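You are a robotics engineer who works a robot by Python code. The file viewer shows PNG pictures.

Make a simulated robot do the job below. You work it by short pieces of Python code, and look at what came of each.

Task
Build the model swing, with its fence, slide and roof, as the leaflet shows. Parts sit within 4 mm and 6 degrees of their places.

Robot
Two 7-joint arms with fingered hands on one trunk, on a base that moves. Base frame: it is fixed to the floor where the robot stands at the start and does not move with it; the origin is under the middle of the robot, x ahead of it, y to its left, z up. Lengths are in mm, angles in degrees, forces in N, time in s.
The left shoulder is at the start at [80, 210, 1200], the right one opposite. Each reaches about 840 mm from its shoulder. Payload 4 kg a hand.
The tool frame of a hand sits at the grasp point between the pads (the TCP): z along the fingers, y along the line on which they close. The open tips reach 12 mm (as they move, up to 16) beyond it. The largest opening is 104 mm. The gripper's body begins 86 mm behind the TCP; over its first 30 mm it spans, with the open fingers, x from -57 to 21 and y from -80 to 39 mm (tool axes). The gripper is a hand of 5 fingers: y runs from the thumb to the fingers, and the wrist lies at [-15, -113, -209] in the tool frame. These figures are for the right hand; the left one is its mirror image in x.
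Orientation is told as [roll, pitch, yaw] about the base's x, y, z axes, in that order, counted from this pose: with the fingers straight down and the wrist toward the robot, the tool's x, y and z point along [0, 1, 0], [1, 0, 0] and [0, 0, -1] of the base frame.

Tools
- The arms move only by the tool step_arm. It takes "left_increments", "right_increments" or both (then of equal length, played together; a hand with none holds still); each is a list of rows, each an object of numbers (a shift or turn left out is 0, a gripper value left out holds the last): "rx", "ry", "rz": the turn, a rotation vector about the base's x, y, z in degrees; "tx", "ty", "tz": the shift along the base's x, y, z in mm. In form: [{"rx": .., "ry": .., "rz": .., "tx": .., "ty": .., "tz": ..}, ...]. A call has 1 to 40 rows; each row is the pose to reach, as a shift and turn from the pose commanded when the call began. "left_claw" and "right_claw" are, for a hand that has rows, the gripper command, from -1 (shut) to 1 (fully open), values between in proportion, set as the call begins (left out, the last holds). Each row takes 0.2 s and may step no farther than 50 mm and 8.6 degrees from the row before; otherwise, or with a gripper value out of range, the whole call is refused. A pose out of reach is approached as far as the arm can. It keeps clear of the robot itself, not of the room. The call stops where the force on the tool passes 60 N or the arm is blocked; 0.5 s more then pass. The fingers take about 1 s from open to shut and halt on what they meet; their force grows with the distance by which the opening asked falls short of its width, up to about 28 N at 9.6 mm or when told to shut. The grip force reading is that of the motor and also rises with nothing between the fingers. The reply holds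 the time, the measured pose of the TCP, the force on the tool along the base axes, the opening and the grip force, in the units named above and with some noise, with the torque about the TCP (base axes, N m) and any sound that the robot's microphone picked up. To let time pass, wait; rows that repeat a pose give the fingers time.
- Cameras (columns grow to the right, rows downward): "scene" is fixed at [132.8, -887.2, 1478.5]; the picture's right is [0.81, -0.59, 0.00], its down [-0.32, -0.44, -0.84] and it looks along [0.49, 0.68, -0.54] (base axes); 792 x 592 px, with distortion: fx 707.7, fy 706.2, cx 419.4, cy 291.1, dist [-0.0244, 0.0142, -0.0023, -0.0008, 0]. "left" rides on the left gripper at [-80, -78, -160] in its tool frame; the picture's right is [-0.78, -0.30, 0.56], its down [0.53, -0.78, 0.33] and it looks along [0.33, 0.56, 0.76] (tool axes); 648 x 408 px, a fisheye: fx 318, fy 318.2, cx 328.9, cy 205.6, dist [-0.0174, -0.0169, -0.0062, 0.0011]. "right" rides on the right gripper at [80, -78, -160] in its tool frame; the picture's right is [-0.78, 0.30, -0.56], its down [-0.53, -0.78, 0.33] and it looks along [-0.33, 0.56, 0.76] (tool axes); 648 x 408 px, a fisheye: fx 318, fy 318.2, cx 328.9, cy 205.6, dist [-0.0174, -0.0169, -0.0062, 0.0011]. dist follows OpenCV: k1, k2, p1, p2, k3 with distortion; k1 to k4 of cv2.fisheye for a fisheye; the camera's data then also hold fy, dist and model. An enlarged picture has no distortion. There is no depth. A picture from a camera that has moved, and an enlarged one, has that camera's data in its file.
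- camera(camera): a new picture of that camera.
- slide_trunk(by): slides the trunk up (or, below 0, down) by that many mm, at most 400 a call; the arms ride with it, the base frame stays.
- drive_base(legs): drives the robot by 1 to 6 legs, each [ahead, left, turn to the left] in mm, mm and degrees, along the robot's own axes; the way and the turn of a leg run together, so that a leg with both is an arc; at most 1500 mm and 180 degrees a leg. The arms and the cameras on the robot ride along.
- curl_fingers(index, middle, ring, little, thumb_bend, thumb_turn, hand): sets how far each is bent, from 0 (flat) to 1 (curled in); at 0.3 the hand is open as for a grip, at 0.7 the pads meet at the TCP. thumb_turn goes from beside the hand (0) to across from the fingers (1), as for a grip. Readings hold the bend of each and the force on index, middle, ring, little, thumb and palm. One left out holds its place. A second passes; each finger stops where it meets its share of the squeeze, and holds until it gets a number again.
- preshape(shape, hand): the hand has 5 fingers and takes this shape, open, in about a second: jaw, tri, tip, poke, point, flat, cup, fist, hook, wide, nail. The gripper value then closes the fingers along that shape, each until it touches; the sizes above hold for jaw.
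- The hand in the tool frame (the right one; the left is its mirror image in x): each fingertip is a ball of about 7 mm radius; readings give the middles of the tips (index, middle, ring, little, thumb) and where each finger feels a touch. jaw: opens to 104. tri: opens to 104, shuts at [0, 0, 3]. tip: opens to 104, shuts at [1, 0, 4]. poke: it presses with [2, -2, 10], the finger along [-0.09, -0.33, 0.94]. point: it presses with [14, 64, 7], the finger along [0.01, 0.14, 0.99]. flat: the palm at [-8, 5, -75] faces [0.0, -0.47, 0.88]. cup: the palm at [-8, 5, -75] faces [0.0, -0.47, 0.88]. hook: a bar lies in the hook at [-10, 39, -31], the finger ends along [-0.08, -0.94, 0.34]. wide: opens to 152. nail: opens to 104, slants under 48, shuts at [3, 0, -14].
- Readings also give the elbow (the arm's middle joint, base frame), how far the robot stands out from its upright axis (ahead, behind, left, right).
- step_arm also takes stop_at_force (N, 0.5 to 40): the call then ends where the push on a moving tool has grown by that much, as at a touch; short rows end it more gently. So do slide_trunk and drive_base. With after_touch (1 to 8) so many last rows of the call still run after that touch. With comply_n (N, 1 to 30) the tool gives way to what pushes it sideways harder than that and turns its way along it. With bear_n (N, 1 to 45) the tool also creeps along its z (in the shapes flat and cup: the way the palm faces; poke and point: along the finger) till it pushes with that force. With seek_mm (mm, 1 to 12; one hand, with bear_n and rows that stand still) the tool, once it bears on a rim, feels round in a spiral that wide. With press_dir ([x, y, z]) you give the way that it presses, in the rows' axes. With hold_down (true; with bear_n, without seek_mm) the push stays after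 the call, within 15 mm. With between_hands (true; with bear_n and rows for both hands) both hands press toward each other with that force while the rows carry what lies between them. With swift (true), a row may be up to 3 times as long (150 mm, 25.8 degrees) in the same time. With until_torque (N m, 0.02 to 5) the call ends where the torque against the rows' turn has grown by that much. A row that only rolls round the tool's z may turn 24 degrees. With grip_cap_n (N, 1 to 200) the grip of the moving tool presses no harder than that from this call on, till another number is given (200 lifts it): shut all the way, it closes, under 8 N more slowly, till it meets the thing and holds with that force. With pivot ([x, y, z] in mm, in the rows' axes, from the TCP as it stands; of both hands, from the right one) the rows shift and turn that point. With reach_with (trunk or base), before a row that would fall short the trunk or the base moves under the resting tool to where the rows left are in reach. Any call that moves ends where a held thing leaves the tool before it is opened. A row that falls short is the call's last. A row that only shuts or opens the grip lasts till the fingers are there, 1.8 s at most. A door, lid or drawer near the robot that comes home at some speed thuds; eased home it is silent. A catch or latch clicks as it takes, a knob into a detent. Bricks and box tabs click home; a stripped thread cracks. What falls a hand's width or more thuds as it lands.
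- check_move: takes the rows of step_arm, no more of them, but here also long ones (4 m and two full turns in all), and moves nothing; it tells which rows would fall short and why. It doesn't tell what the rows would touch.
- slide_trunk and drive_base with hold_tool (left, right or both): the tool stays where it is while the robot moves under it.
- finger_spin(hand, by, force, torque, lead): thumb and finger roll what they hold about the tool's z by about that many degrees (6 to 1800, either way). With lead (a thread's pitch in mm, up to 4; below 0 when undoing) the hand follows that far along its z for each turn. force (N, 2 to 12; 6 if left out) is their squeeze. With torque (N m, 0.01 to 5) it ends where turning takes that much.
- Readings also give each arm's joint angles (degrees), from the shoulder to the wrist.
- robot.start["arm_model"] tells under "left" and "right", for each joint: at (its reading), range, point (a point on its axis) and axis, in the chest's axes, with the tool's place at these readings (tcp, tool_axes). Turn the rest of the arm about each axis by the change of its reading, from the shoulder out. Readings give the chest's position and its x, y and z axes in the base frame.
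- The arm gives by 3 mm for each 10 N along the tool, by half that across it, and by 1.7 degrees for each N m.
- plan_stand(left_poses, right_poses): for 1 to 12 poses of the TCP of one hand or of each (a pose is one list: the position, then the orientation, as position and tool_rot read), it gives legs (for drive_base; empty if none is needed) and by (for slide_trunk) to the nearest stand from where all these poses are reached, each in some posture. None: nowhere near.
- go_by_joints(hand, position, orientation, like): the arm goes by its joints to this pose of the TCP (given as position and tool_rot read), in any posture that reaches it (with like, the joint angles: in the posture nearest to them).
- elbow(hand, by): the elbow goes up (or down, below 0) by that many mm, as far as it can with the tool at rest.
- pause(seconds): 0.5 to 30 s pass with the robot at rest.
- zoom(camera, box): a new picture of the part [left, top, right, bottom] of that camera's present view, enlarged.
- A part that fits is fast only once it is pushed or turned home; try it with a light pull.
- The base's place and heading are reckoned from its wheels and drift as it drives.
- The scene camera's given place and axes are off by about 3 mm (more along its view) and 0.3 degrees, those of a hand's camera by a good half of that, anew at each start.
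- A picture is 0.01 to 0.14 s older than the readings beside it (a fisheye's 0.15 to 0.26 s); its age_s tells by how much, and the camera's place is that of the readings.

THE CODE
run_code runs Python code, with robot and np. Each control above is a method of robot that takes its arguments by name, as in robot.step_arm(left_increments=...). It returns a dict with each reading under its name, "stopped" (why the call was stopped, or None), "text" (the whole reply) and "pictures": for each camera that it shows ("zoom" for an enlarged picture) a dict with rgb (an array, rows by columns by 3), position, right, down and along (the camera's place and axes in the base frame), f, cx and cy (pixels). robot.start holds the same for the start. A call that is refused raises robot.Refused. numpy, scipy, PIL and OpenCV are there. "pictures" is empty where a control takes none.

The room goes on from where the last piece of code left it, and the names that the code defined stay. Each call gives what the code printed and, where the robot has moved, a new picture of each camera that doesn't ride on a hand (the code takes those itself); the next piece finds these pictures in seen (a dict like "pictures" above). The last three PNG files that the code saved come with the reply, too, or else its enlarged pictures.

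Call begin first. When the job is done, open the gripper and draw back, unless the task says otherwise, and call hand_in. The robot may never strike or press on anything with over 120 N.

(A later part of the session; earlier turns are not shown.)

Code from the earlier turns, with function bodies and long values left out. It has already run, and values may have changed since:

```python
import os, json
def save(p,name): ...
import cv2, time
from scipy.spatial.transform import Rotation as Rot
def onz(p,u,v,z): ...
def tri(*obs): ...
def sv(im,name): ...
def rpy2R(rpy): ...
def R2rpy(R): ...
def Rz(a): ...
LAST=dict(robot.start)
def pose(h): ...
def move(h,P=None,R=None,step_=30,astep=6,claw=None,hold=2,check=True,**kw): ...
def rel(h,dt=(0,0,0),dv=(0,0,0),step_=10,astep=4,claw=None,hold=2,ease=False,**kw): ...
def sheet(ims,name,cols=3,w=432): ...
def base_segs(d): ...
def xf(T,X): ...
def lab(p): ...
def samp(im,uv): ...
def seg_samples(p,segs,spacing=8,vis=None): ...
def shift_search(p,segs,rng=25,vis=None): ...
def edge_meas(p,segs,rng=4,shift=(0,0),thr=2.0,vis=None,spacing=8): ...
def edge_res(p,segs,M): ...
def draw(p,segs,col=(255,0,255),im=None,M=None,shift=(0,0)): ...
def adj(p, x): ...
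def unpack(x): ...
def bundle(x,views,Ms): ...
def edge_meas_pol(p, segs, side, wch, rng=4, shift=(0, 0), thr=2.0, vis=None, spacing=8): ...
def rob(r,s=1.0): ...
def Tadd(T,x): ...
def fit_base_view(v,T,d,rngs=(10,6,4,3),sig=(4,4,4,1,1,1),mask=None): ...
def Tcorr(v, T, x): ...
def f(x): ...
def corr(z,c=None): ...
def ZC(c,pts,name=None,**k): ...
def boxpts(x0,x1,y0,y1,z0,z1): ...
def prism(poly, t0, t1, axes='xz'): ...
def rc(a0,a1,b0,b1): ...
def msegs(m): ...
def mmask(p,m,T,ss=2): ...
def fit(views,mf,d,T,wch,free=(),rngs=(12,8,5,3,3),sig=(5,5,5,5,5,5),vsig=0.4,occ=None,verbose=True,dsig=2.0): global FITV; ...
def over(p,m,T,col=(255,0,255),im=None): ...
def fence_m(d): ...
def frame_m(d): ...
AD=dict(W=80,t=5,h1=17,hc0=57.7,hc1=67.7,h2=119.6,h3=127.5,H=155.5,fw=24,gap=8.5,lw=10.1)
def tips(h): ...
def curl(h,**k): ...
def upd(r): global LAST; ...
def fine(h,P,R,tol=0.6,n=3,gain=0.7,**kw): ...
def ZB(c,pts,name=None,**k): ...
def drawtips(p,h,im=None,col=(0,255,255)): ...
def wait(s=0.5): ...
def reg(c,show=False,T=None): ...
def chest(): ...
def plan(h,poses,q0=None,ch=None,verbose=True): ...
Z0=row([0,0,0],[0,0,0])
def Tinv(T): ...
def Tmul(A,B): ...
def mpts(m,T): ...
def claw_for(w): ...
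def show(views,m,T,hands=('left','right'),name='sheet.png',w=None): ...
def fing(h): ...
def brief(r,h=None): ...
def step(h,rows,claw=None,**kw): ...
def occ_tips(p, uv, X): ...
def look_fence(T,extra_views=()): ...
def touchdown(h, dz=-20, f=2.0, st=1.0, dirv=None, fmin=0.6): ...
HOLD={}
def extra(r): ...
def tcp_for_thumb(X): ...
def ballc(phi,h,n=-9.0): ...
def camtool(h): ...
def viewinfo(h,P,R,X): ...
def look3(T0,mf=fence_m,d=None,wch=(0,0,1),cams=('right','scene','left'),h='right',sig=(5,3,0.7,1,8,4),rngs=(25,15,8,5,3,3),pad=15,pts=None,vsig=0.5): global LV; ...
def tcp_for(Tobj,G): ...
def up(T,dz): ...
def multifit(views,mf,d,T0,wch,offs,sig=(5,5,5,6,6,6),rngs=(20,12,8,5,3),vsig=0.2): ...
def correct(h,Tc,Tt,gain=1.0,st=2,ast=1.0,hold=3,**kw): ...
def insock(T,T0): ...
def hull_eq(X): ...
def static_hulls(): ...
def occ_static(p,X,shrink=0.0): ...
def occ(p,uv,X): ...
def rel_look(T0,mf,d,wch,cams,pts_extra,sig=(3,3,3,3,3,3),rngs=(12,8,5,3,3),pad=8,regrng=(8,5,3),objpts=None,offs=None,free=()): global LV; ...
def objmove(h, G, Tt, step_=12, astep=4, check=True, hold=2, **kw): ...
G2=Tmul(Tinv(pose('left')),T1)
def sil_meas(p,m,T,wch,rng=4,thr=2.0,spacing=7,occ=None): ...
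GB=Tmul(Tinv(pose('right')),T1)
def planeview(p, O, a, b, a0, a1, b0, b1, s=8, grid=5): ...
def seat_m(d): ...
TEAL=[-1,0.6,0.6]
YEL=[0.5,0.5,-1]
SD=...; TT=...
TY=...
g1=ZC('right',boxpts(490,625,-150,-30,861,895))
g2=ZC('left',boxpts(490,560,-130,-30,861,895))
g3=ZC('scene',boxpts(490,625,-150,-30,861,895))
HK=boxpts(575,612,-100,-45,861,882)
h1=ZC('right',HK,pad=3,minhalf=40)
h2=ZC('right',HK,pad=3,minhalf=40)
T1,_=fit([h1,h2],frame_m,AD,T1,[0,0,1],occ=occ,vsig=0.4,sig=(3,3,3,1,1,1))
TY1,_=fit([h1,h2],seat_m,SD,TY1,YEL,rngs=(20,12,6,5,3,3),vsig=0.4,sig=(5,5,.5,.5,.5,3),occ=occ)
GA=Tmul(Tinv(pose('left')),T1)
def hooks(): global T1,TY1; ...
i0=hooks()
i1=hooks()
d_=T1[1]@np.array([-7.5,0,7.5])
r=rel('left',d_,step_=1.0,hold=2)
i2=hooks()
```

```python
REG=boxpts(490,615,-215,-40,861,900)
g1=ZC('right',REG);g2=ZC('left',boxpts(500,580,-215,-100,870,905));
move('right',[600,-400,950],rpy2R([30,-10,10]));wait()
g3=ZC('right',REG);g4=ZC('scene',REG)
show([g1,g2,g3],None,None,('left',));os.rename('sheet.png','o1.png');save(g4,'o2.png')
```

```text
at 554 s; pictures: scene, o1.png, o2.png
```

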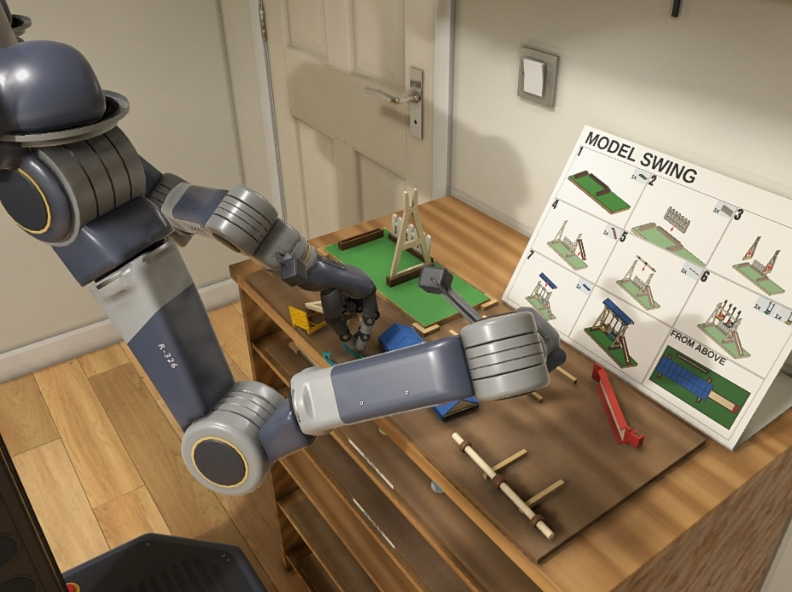

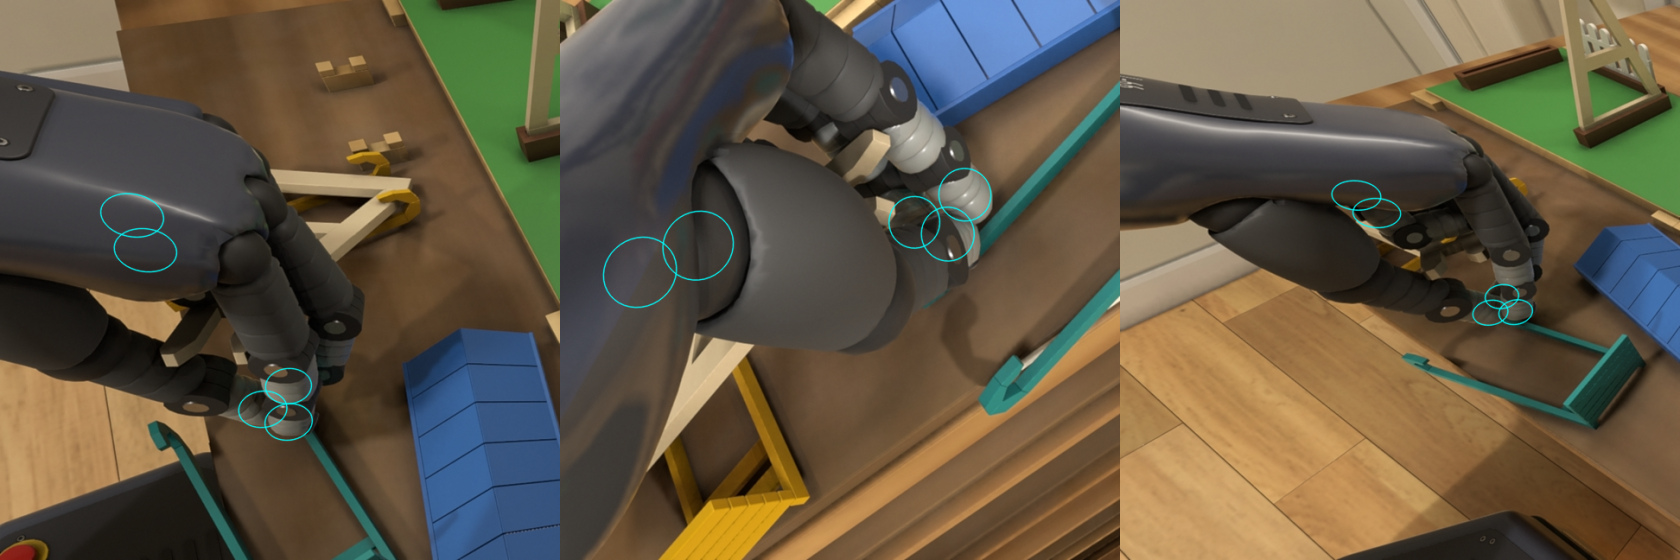

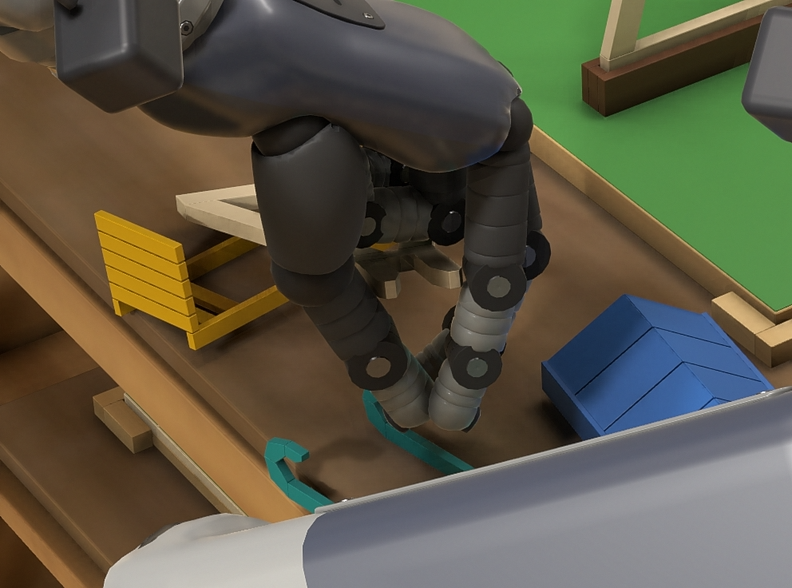

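```python
occ_bak=occ
pa=tri((g3,(1431-1120)*648/560,275*648/560),(g4,391,289),(g1,170*648/560,358*648/560));print('near prong tip',pa)
pb=tri((g3,(1474-1120)*648/560,270*648/560),(g4,452,279),(g2,(880-560)*648/560,140*648/560));print('far prong tip',pb)
pc=onz(g1,409*648/560,181*648/560,867);print('far bottom corner',pc)
L=np.array([[-9,0,155.5],[9,0,155.5],[40,2,0]]);Wp=np.array([pa[0],pb[0],pc])
Rr,_=Rot.align_vectors(Wp-Wp.mean(0),L-L.mean(0));T0=(Wp.mean(0)-Rr.apply(L.mean(0)),Rr.as_matrix());print(T0[0],Rr.as_euler('xyz',degrees=True))
T1=multifit([g1,g2,g3,g4],frame_m,AD,T0,[0,0,1],[(0,0,0,0,0,0),(0,0,3,0,6,0),(0,0,6,0,12,0),(0,0,-3,0,-6,0)],vsig=0.5)
TT1,_=fit([g1,g2,g3],seat_m,SD,(TT[0]+[0,0,0],Rz(6)@TT[1]),TEAL,rngs=(30,20,12,6,5,3,3),vsig=0.7,sig=(10,10,.5,.5,.5,8),occ=occ)
print(xf(TT1,[[9.5,20,0],[9.5,-20,0],[9.5,20,99],[9.5,-20,99]]))
print(xf(T1,[[40,0,0],[-40,0,0],[0,0,155]]))
sheet([over(v,seat_m(SD),TT1,(0,255,255),over(v,frame_m(AD),T1)) for v in (g1,g2,g3,g4)],'sheet.png',2,650)
```

```text
near prong tip (array([ 521.58, -191.26,  925.86]), array([0.18, 1.58, 1.61]))
far prong tip (array([ 535.11, -199.44,  924.71]), array([2.17, 2.21, 0.98]))
far bottom corner [605.12 -69.38 867.  ]
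[568.09 -55.96 870.67] [ 69.09   8.64 -19.3 ]
[49, 44, 29, 28]
pos [567.96 -55.44 868.47] rpy [ 69.41   4.27 -17.37] {}
  n,res [(34, 0.81), (16, 0.36), (7, 1.23), (19, 0.83)] vs [[-0.1, -0.1, -0.1], [-0.1, 0.0, -0.0], [0.1, -0.1, -0.1], [0.1, 0.2, 0.3]]
pos [ 530.26 -274.04  870.28] rpy [ 76.83  89.8  178.45] {}
  n,res [(75, 0.47), (67, 0.3), (122, 0.51)] vs [[0.1, -0.6, -0.1], [0.9, 1.1, 1.2], [-1.1, -0.4, -0.6]]
[[ 510.64 -278.07  860.85]
 [ 549.82 -270.01  860.71]
 [ 490.69 -181.1   860.93]
 [ 529.87 -173.04  860.79]]
[[ 606.03  -67.35  865.49]
 [ 529.89  -43.54  871.45]
 [ 528.52 -195.14  922.84]]
at 554 s; pictures: sheet.png
```

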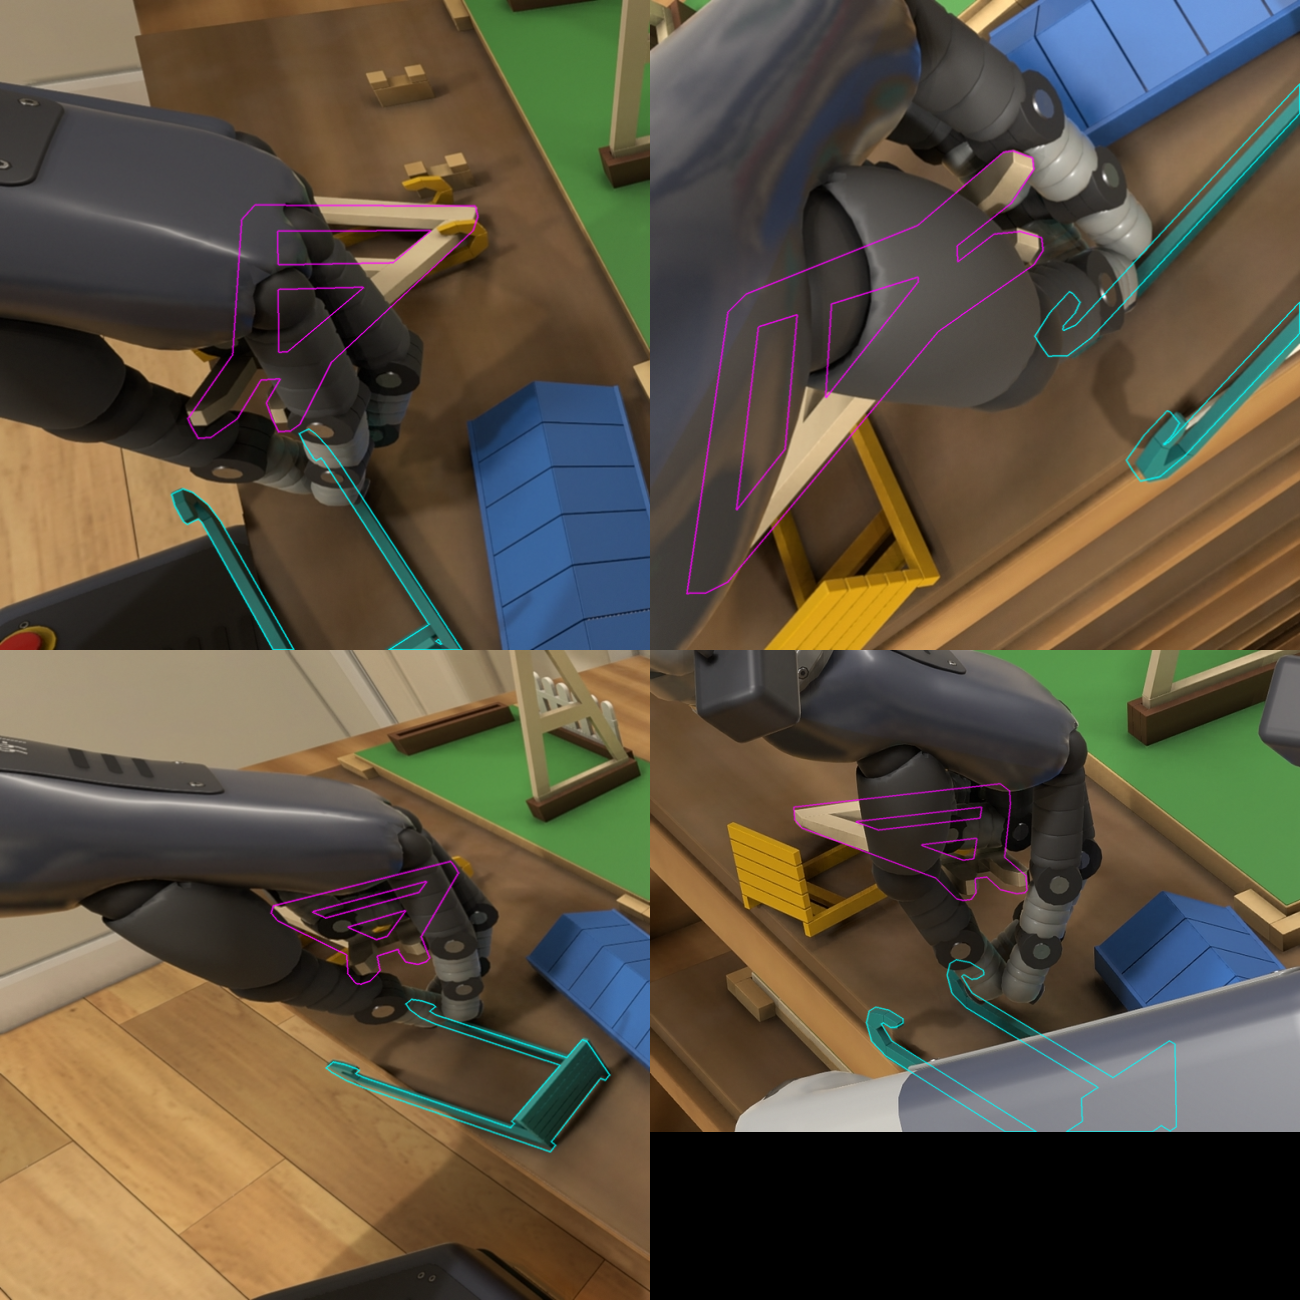

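```python
ims=[]
r=step('left',[Z0]*2,grip_cap_n=200,claw=-1+0.02)
for w in (5,10,15,20,25,30):
    r=step('left',[Z0]*4,claw=claw_for(w));fing('left')
    ims.append(ZC('right',REG)['rgb'])
HOLD['left']=False
sheet(ims,'sheet.png',3,560)
```

```text
tips [[-8.9, 9.3, 4.0], [7.5, 9.7, 3.4], [0.7, -10.8, 2.4]] w 7.0 gf 0.0 ff [0.0, 0.0, 0.0, 0.0, 0.0, 0.0] touch None
  tips [[-8.8, 12.1, 3.7], [7.7, 12.3, 4.3], [-0.5, -12.3, 2.0]] w 10.9 gf 0.0 ff [0.0, 0.1, 0.1, 0.1, 0.1, 0.0] touch None
  tips [[-8.8, 14.1, 3.9], [8.2, 14.8, 3.8], [-0.2, -14.8, 2.9]] w 16.0 gf 0.1 ff [0.1, 0.0, 0.0, 0.0, 0.0, 0.0] touch None
  tips [[-9.0, 17.6, 3.9], [8.4, 17.1, 4.4], [-0.2, -17.9, 2.8]] w 20.7 gf 0.1 ff [0.1, 0.0, 0.0, 0.0, 0.0, 0.0] touch None
  tips [[-9.2, 18.8, 4.2], [7.9, 19.1, 3.0], [-0.3, -20.9, 2.7]] w 25.2 gf 0.0 ff [0.0, 0.1, 0.0, 0.0, 0.0, 0.0] touch None
  tips [[-8.7, 21.4, 4.0], [8.2, 21.5, 3.8], [0.2, -22.8, 3.8]] w 30.0 gf 0.1 ff [0.0, 0.0, 0.0, 0.0, 0.1, 0.1] touch None
at 562 s; pictures: scene, sheet.png
```

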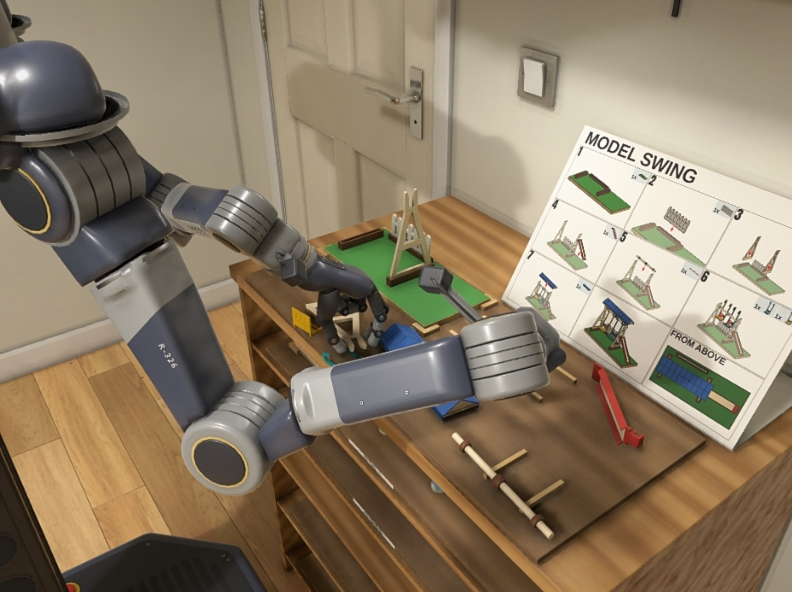

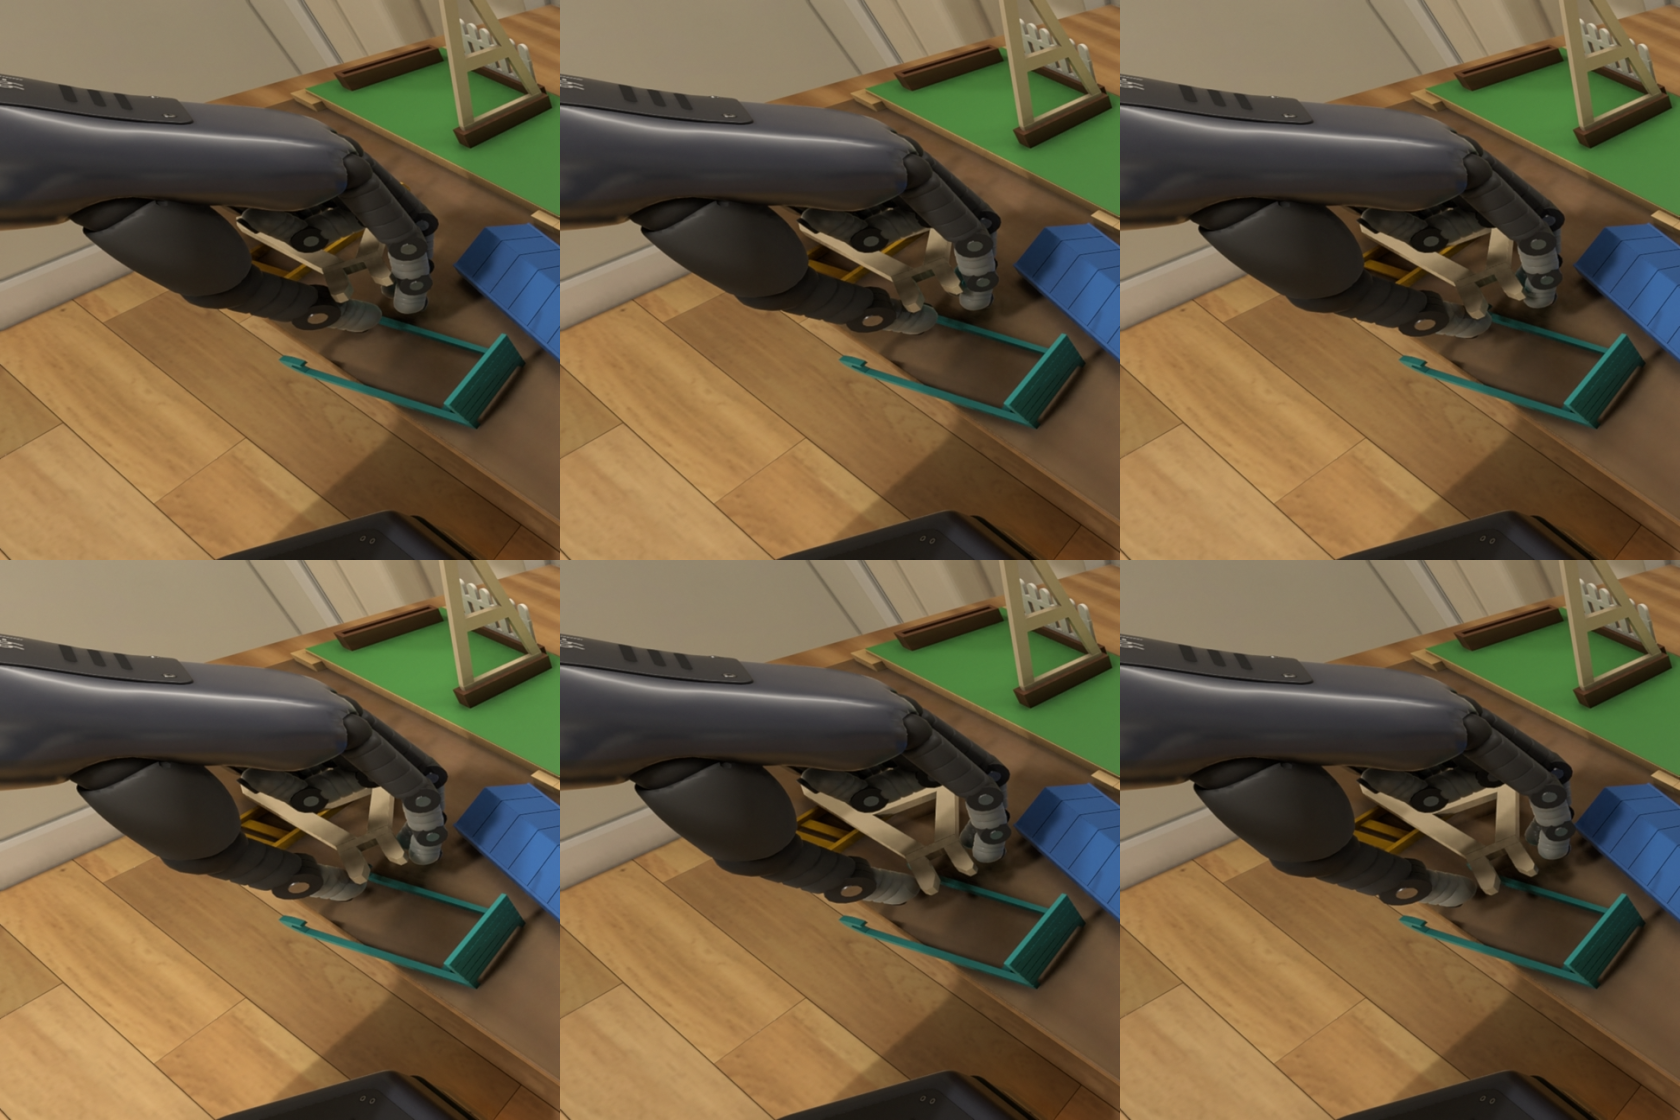

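```python
import inspect
print(AD, SD)
print(pose('left'),pose('right'))
```

```text
{'W': 80, 't': 5, 'h1': 17, 'hc0': 57.7, 'hc1': 67.7, 'h2': 119.6, 'h3': 127.5, 'H': 155.5, 'fw': 24, 'gap': 8.5, 'lw': 10.1} {'W': 40, 'hw': 3, 'g': 4.75, 'hd': 4.8, 'zh': 99, 'ap': 9, 'lip': 7, 'lt': 3.6, 'front': 25, 'st': 2.5, 's0': np.float64(8.31522254205078), 's1': np.float64(13.057762246255772), 's2': np.float64(16.376477297790903), 's3': np.float64(21.623543118020525)}
(array([ 532.2, -191.6,  887.2]), array([[ 0.17,  0.98,  0.04],
       [ 0.98, -0.16, -0.11],
       [-0.11,  0.05, -0.99]])) (array([ 599.7, -399.5,  949.6]), array([[-0.23,  0.97,  0.06],
       [ 0.84,  0.17,  0.52],
       [ 0.49,  0.17, -0.86]]))
at 562 s; pictures: none, as the robot has not moved
```

```python
pts=boxpts(480,620,-220,-30,860,890) if False else np.array([[x,y,z] for x in(480,620) for y in(-230,-30) for z in (860,890)])
vs=[ZC(c,pts,pad=10) for c in('scene','right','left')]
for i,v in enumerate(vs): sv(v['rgb'],'v%d.png'%i)
```

```text
at 562 s; pictures: v0.png, v1.png, v2.png
```

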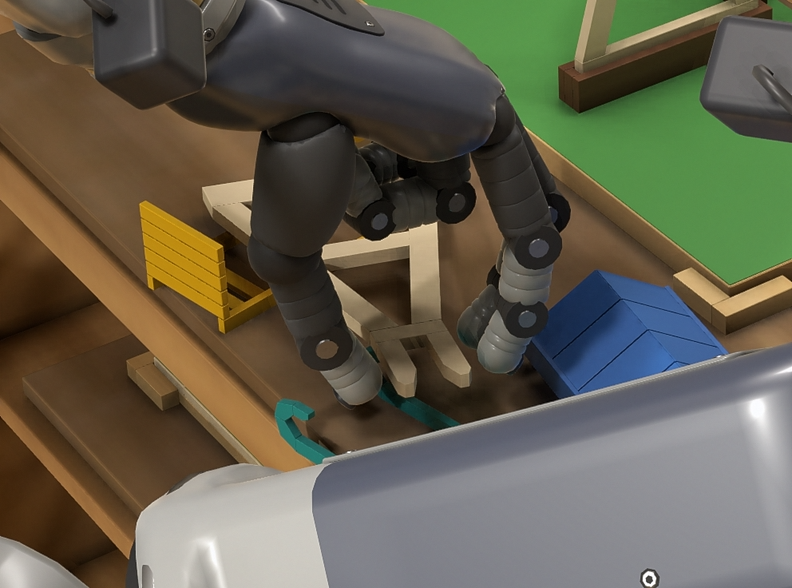

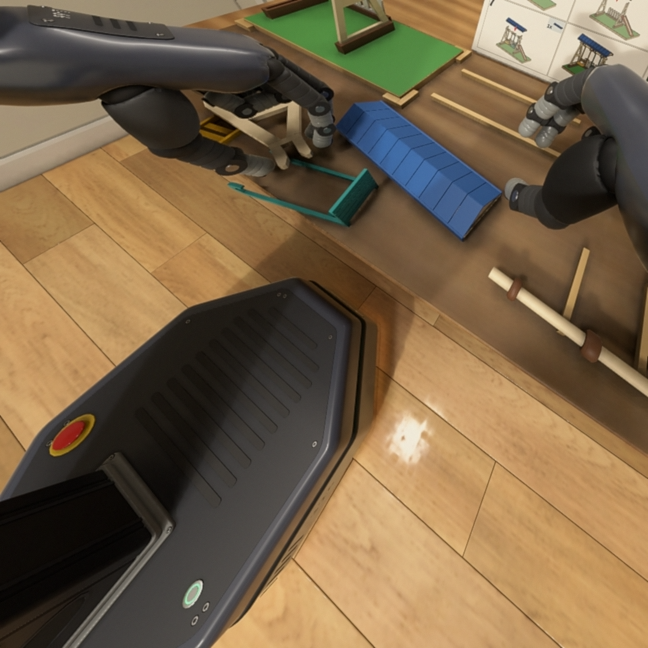

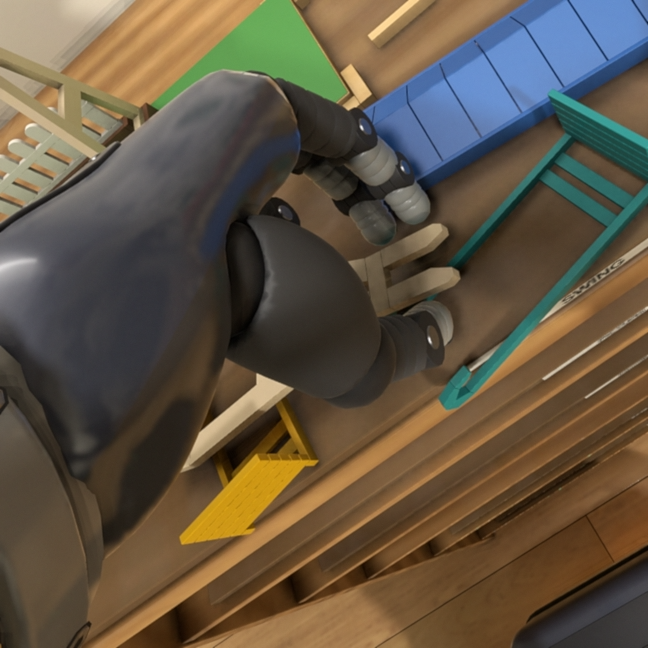

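```python
r=rel('left',(0,0,25),step_=4);fing('left')
r=rel('left',(0,10,60),step_=12);wait()
print(pose('left')[0])
pts=np.array([[x,y,z] for x in(490,620) for y in(-215,-35) for z in (860,890)])
vs=[ZC(c,pts,pad=5) for c in('scene','right','left')]
for i,v in enumerate(vs): sv(v['rgb'],'v%d.png'%i)
for k in('T1','Tp','TA','T2','TY1','TT1','TF1'):
    T_=globals()[k];print(k,T_[0],Rot.from_matrix(T_[1]).as_euler('xyz',degrees=True))
print(GA,G2,GB)
```

```text
tips [[-8.7, 21.4, 4.0], [8.2, 21.5, 3.8], [0.2, -22.8, 3.8]] w 30.0 gf 0.0 ff [0.1, 0.1, 0.1, 0.0, 0.0, 0.0] touch None
[ 533.2 -180.7  971.9]
T1 [567.96 -55.44 868.47] [ 69.41   4.27 -17.37]
Tp [708.7  -77.96 891.5 ] [ 0.01 -0.1   0.64]
TA [534.19  82.08 863.42] [90.24  0.06  0.61]
T2 [ 713.72 -287.58  861.95] [  0.7  -77.27   0.59]
TY1 [496.34 -92.1  870.58] [-55.21  88.49 -43.97]
TT1 [ 530.26 -274.04  870.28] [ 76.83  89.8  178.45]
TF1 [708.44 -77.31 872.48] [-0.11  0.08  0.42]
(array([134.77,   0.31,   1.66]), array([[-0.02, -0.  , -1.  ],
       [ 1.  ,  0.03, -0.02],
       [ 0.03, -1.  ,  0.  ]])) (array([138.12,   7.87,  16.76]), array([[-0.07,  0.02, -1.  ],
       [ 1.  ,  0.03, -0.07],
       [ 0.03, -1.  , -0.02]])) (array([136.06,  -7.35,  12.45]), array([[ 0.04,  0.01, -1.  ],
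       [ 1.  ,  0.03,  0.04],
       [ 0.03, -1.  , -0.01]]))
at 567 s; pictures: scene, v0.png, v1.png, v2.png
```

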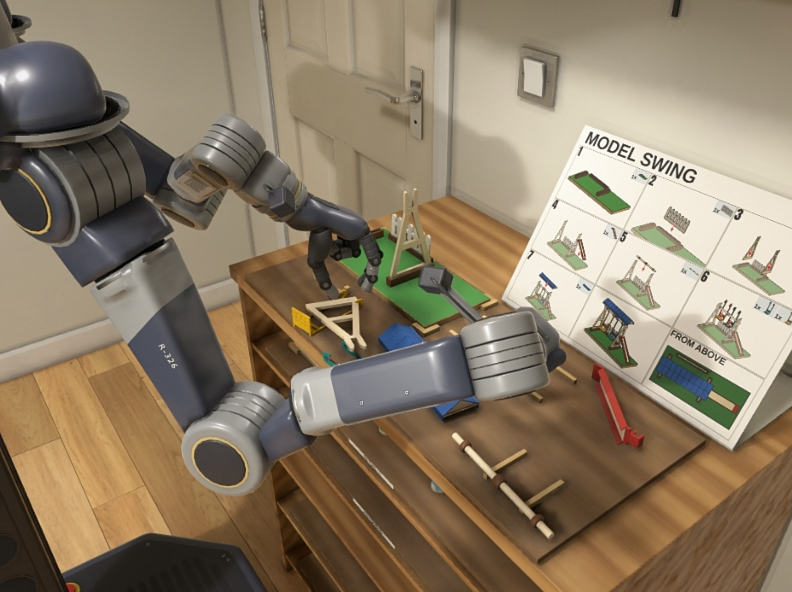

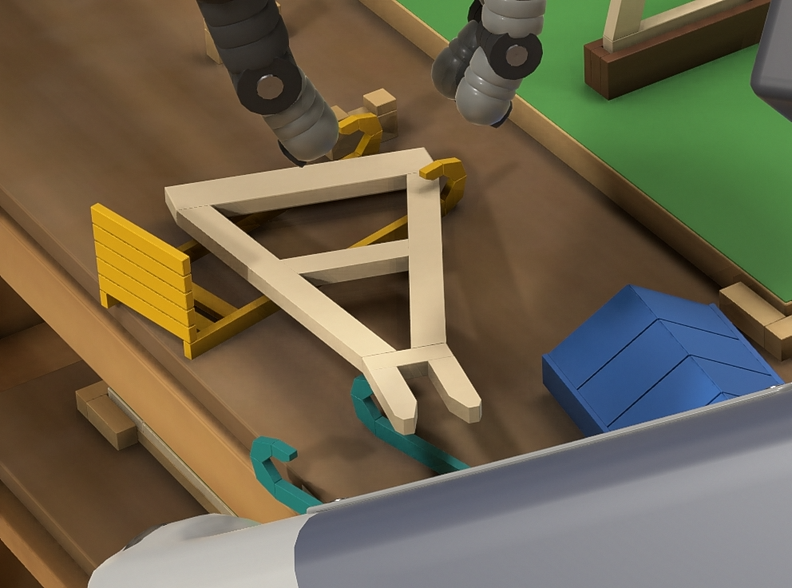

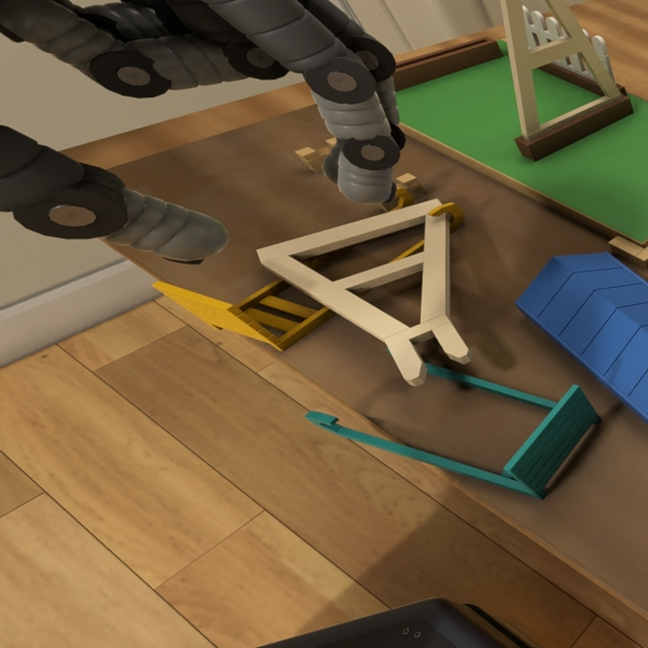

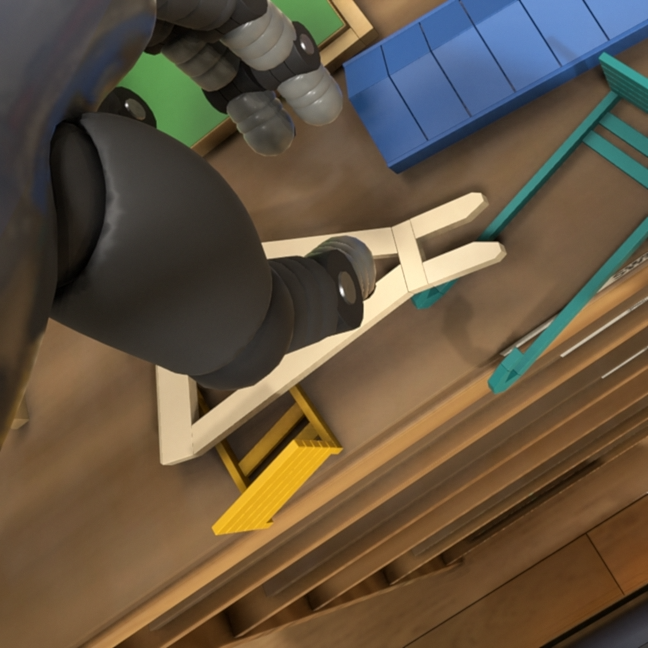

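```python
E=lambda a,b,c:Rot.from_euler('xyz',[a,b,c],degrees=True).as_matrix()
T0=(np.array([567,-55,868.]),E(82,0,-14))
Tfr=multifit(vs,frame_m,AD,T0,(0,0,1),[(0,0,0,0,0,0),(0,0,3,0,0,0),(3,0,0,0,0,3),(-3,0,0,0,0,-3),(0,3,0,3,0,0),(0,-3,0,-3,0,0)])
def occF(p,uv,X):
    K=cv2.dilate(mmask(p,frame_m(AD),Tfr,1),np.ones((7,7),np.uint8))
    return occ(p,uv,X)|(K[np.clip(uv[:,1].astype(int),0,K.shape[0]-1),np.clip(uv[:,0].astype(int),0,K.shape[1]-1)]>0)
TY2,_=fit(vs,seat_m,SD,TY1,YEL,rngs=(12,8,5,3,3),sig=(3,3,1,2,2,5),vsig=0.3,occ=occF)
TT2,_=fit(vs,seat_m,SD,TT1,TEAL,rngs=(12,8,5,3,3),sig=(3,3,1,2,2,5),vsig=0.3,occ=occF)
for i,v in enumerate(vs):
    im=over(v,frame_m(AD),Tfr);im=over(v,seat_m(SD),TY2,im=im);im=over(v,seat_m(SD),TT2,im=im);sv(im,'v%d.png'%i)
# seat points in the frame's own axes
for nm,T_ in(('Y',TY2),('T',TT2)):
    for s in(1,-1):
        P=np.array([[-4.75,s*18.5,92],[-4.75,s*18.5,99],[0,s*18.5,103.7],[0,s*18.5,108],[-8.3,s*18.5,99],[4.75,s*18.5,99],[4.75,s*18.5,50],[4.75,s*18.5,0],[-25,s*20,2.5]])
        print(nm,s,xf(Tinv(Tfr),xf(T_,P)).round(1).tolist())
print(Tfr[1])
```

```text
[425, 425, 425, 424, 424, 181]
pos [569.3  -54.27 867.58] rpy [ 84.35   2.73 -15.27] {}
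  n,res [(271, 0.28), (198, 0.68), (84, 1.53)] vs [[0.0, 0.4, 0.5], [-0.2, -0.3, -0.5], [0.1, -0.1, 0.0]]
pos [497.88 -93.6  870.52] rpy [-33.36  89.69 -21.66] {}
  n,res [(106, 0.35), (87, 0.67), (78, 1.24)] vs [[0.3, 0.1, 0.3], [-0.7, -0.4, -0.6], [0.4, 0.4, 0.3]]
pos [ 530.62 -273.83  870.21] rpy [-132.     89.92  -29.33] {}
  n,res [(53, 0.26), (128, 0.53), (117, 0.46)] vs [[-0.0, 0.1, 0.1], [-1.0, -0.4, -0.4], [1.1, 0.4, 0.3]]
Y 1 [[14.6, 8.9, -0.6], [20.9, 9.5, -3.7], [25.3, 5.2, -6.3], [29.1, 5.6, -8.2], [20.7, 13.0, -3.4], [21.4, 0.1, -4.7], [-22.2, -4.4, 17.2], [-66.7, -9.0, 39.6], [-66.8, 20.9, 40.0]]
Y -1 [[31.4, 6.5, 32.3], [37.6, 7.2, 29.2], [42.1, 2.9, 26.6], [45.9, 3.3, 24.7], [37.4, 10.7, 29.5], [38.1, -2.3, 28.2], [-5.5, -6.8, 50.1], [-50.0, -11.3, 72.5], [-48.7, 18.4, 75.6]]
T 1 [[-39.2, -9.3, 149.2], [-42.5, -8.9, 143.0], [-44.5, -13.3, 138.4], [-46.5, -13.0, 134.6], [-42.7, -5.4, 143.4], [-42.0, -18.3, 142.1], [-19.1, -21.5, 185.3], [4.3, -24.6, 229.4], [0.3, 5.0, 230.8]]
T -1 [[-6.6, -6.0, 132.1], [-9.9, -5.6, 125.9], [-11.8, -10.0, 121.3], [-13.8, -9.7, 117.5], [-10.0, -2.1, 126.3], [-9.4, -15.0, 125.0], [13.5, -18.2, 168.2], [36.9, -21.3, 212.3], [35.6, 8.5, 212.3]]
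[[ 0.96  0.07 -0.26]
 [-0.26  0.08 -0.96]
 [-0.05  0.99  0.1 ]]
at 567 s; pictures: v0.png, v1.png, v2.png
```

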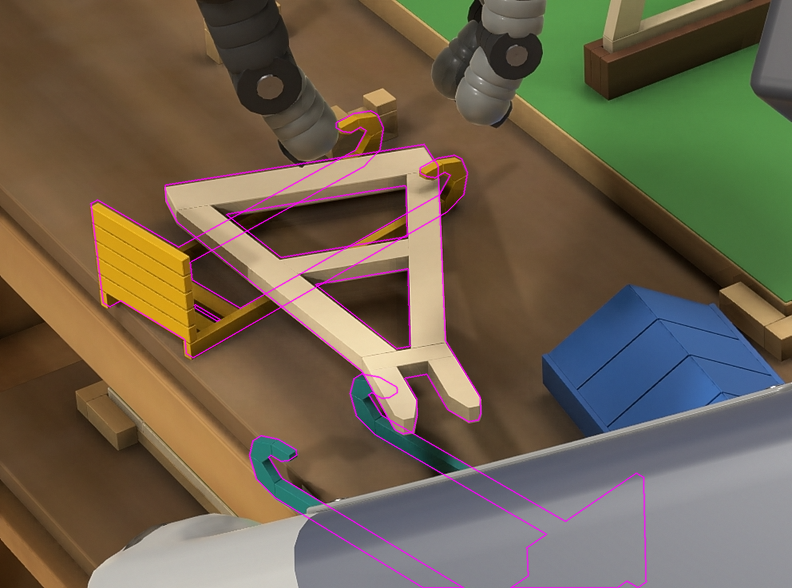

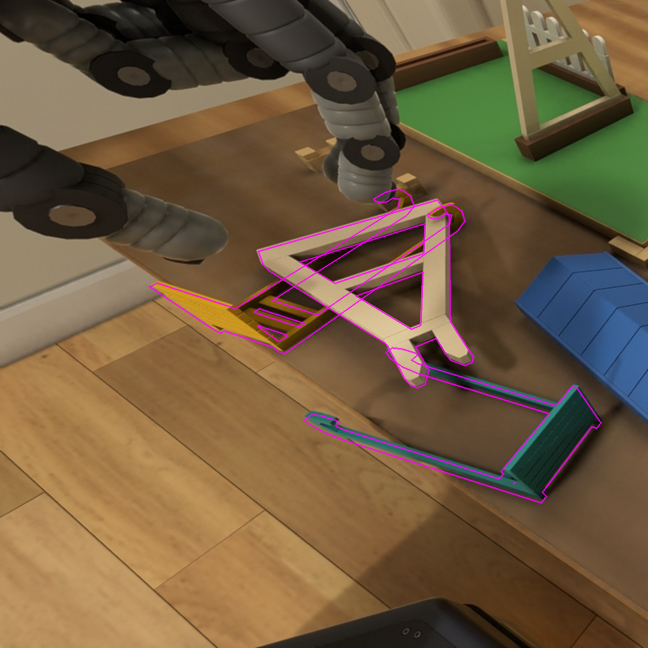

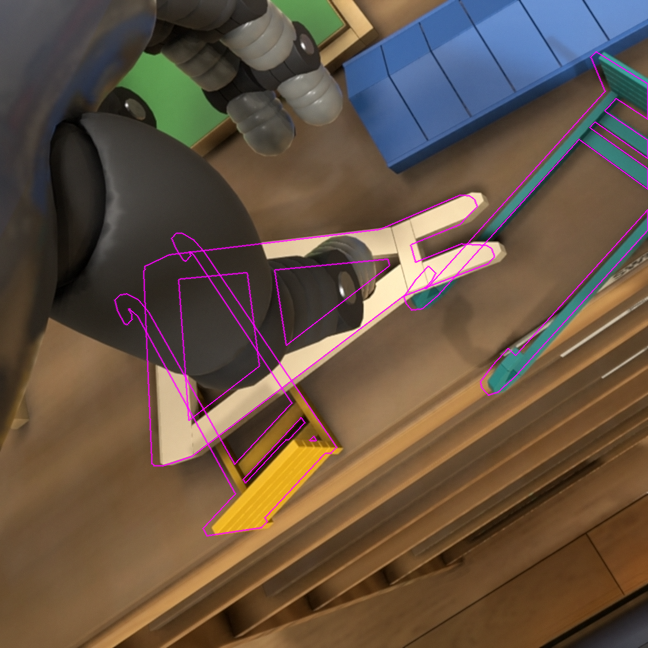

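```python
Pv=np.array([570,-30,1000.]);Rv=rpy2R([0,0,-10]) if False else None
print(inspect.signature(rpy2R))
try: Rv=rpy2R(0,0,-10)
except TypeError: Rv=rpy2R([0,0,-10])
print(viewinfo('left',Pv,Rv,[569,-54,868]),viewinfo('left',Pv,Rv,[532,-190,880]))
plan('left',[(Pv,Rv)])
move('left',Pv,Rv,step_=25);wait();wait()
vl=ZC('left',pts,pad=5)
vs2=[vs[0],vs[1],vl]
Tfr,_=fit(vs2,frame_m,AD,Tfr,(0,0,1),rngs=(15,10,6,4,3),sig=(5,5,5,8,8,8),vsig=0.7,occ=occ)
TY2,_=fit(vs2,seat_m,SD,TY2,YEL,rngs=(12,8,5,3,3),sig=(3,3,1,2,2,5),vsig=0.7,occ=occF)
im=over(vl,frame_m(AD),Tfr);im=over(vl,seat_m(SD),TY2,im=im);im=over(vl,seat_m(SD),TT2,im=im);sv(im,'v0.png');sv(vl['rgb'],'v1.png')
```

```text
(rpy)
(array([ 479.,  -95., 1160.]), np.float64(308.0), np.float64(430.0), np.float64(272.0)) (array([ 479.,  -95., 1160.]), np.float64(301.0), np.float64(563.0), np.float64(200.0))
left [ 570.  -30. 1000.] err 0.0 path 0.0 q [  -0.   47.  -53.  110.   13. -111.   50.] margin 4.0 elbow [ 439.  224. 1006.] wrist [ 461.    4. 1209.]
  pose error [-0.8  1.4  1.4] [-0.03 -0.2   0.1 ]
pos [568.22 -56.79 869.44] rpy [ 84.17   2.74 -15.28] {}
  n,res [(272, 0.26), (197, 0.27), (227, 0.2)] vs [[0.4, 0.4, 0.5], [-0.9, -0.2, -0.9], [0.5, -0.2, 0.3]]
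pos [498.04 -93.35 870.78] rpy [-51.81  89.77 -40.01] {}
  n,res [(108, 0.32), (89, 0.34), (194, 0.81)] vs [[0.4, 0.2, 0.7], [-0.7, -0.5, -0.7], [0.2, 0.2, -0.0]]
at 570 s; pictures: scene, v0.png, v1.png
```

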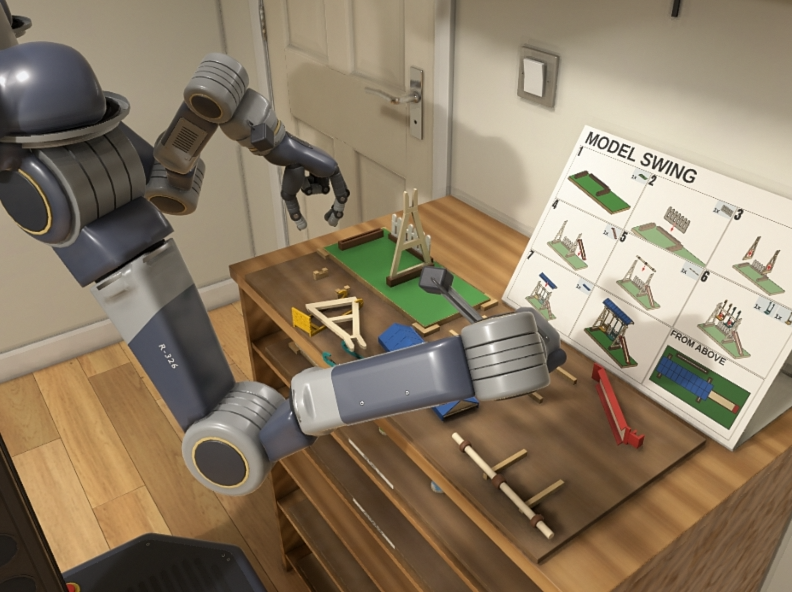

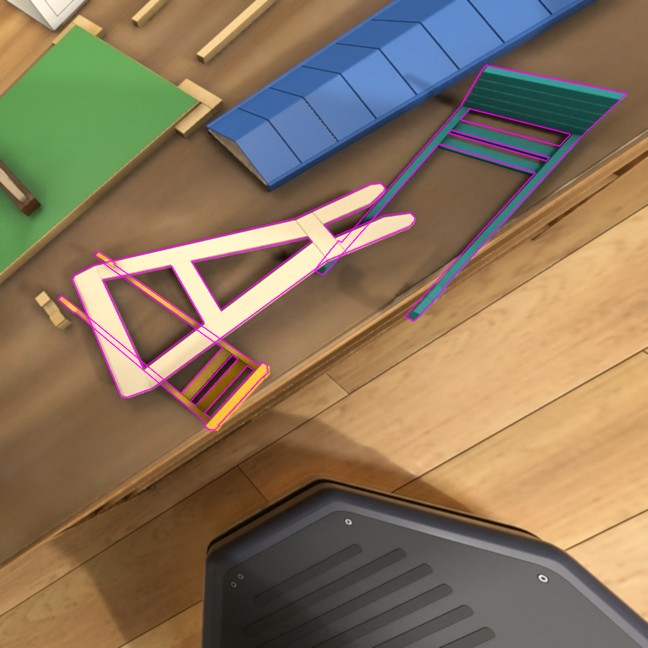

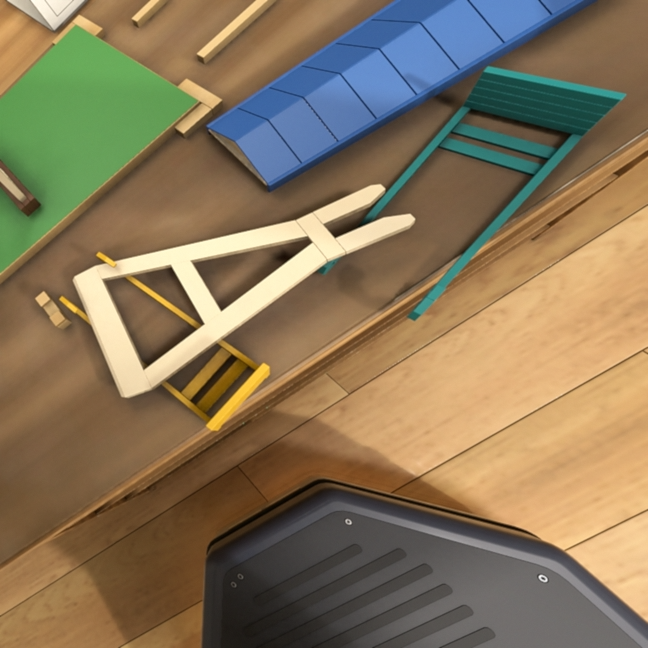

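```python
Rl=np.array([[0,1,0],[0,0,-1],[-1,0,0.]])  # columns: tool x,y,z in frame axes
Rl=Rl@Rot.from_euler('y',-3,degrees=True).as_matrix()
print(Rl.round(2))
Rg=Tfr[1]@Rl;Pg=xf(Tfr,np.array([0,9.5,138.5]))
print(Pg,R2rpy(Rg))
plan('left',[(Pg+[0,0,40],Rg),(Pg,Rg)])
move('left',Pg+[0,0,70],Rg,step_=25,claw=claw_for(34))
move('left',Pg+[0,0,14],Rg,step_=10);fine('left',Pg+[0,0,14],Rg);wait();fing('left')
FK=np.array([[x,y,z] for x in(-30,30) for y in(-10,30) for z in(90,165)],float)
T1=look3(Tfr,frame_m,AD,cams=('right','scene','left'),h='left',sig=(2,2,2,.5,.5,.5),rngs=(8,5,3,3),pad=8,pts=FK)
```

```text
[[ 0.    1.    0.  ]
 [-0.05  0.   -1.  ]
 [-1.    0.    0.05]]
[ 533.24 -189.07  892.93] [ -8.83   2.74 -15.28]
left [ 533. -189.  933.] err 0.0 path 0.0 q [-21.  47. -54.  89.  12. -93.  65.] margin 22.0 elbow [ 429.  150. 1004.] wrist [ 446. -116. 1143.]
left [ 533. -189.  893.] err 0.0 path 0.0 q [-19.  42. -57.  87.   9. -87.  65.] margin 28.0 elbow [415. 160. 989.] wrist [ 446. -117. 1103.]
  pose error [-1.14 -1.93 -2.03] [ 0.13  0.34 -0.22]
  at [ 533.2 -188.   905.8] [ -8.6   2.7 -15.4] err [-0.04  1.07 -1.13]
  tips [[-8.9, 24.0, 3.0], [7.8, 23.8, 5.4], [0.6, -24.6, 3.0]] w 34.0 gf 0.2 ff [0.0, 0.1, 0.1, 0.1, 0.1, 0.1] touch None
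pos [568.14 -57.2  869.83] rpy [ 84.11   2.78 -15.28] {}
  n,res [(167, 0.34), (204, 0.29), (42, 0.75)] vs [[-0.8, -0.2, -0.6], [0.5, 0.4, 0.7], [0.3, -0.2, -0.1]]
  tips local [[23.1, 19.5, 147.4], [22.9, 16.3, 130.9], [-25.5, 19.0, 137.8]]
at 578 s; pictures: scene, sheet.png
```

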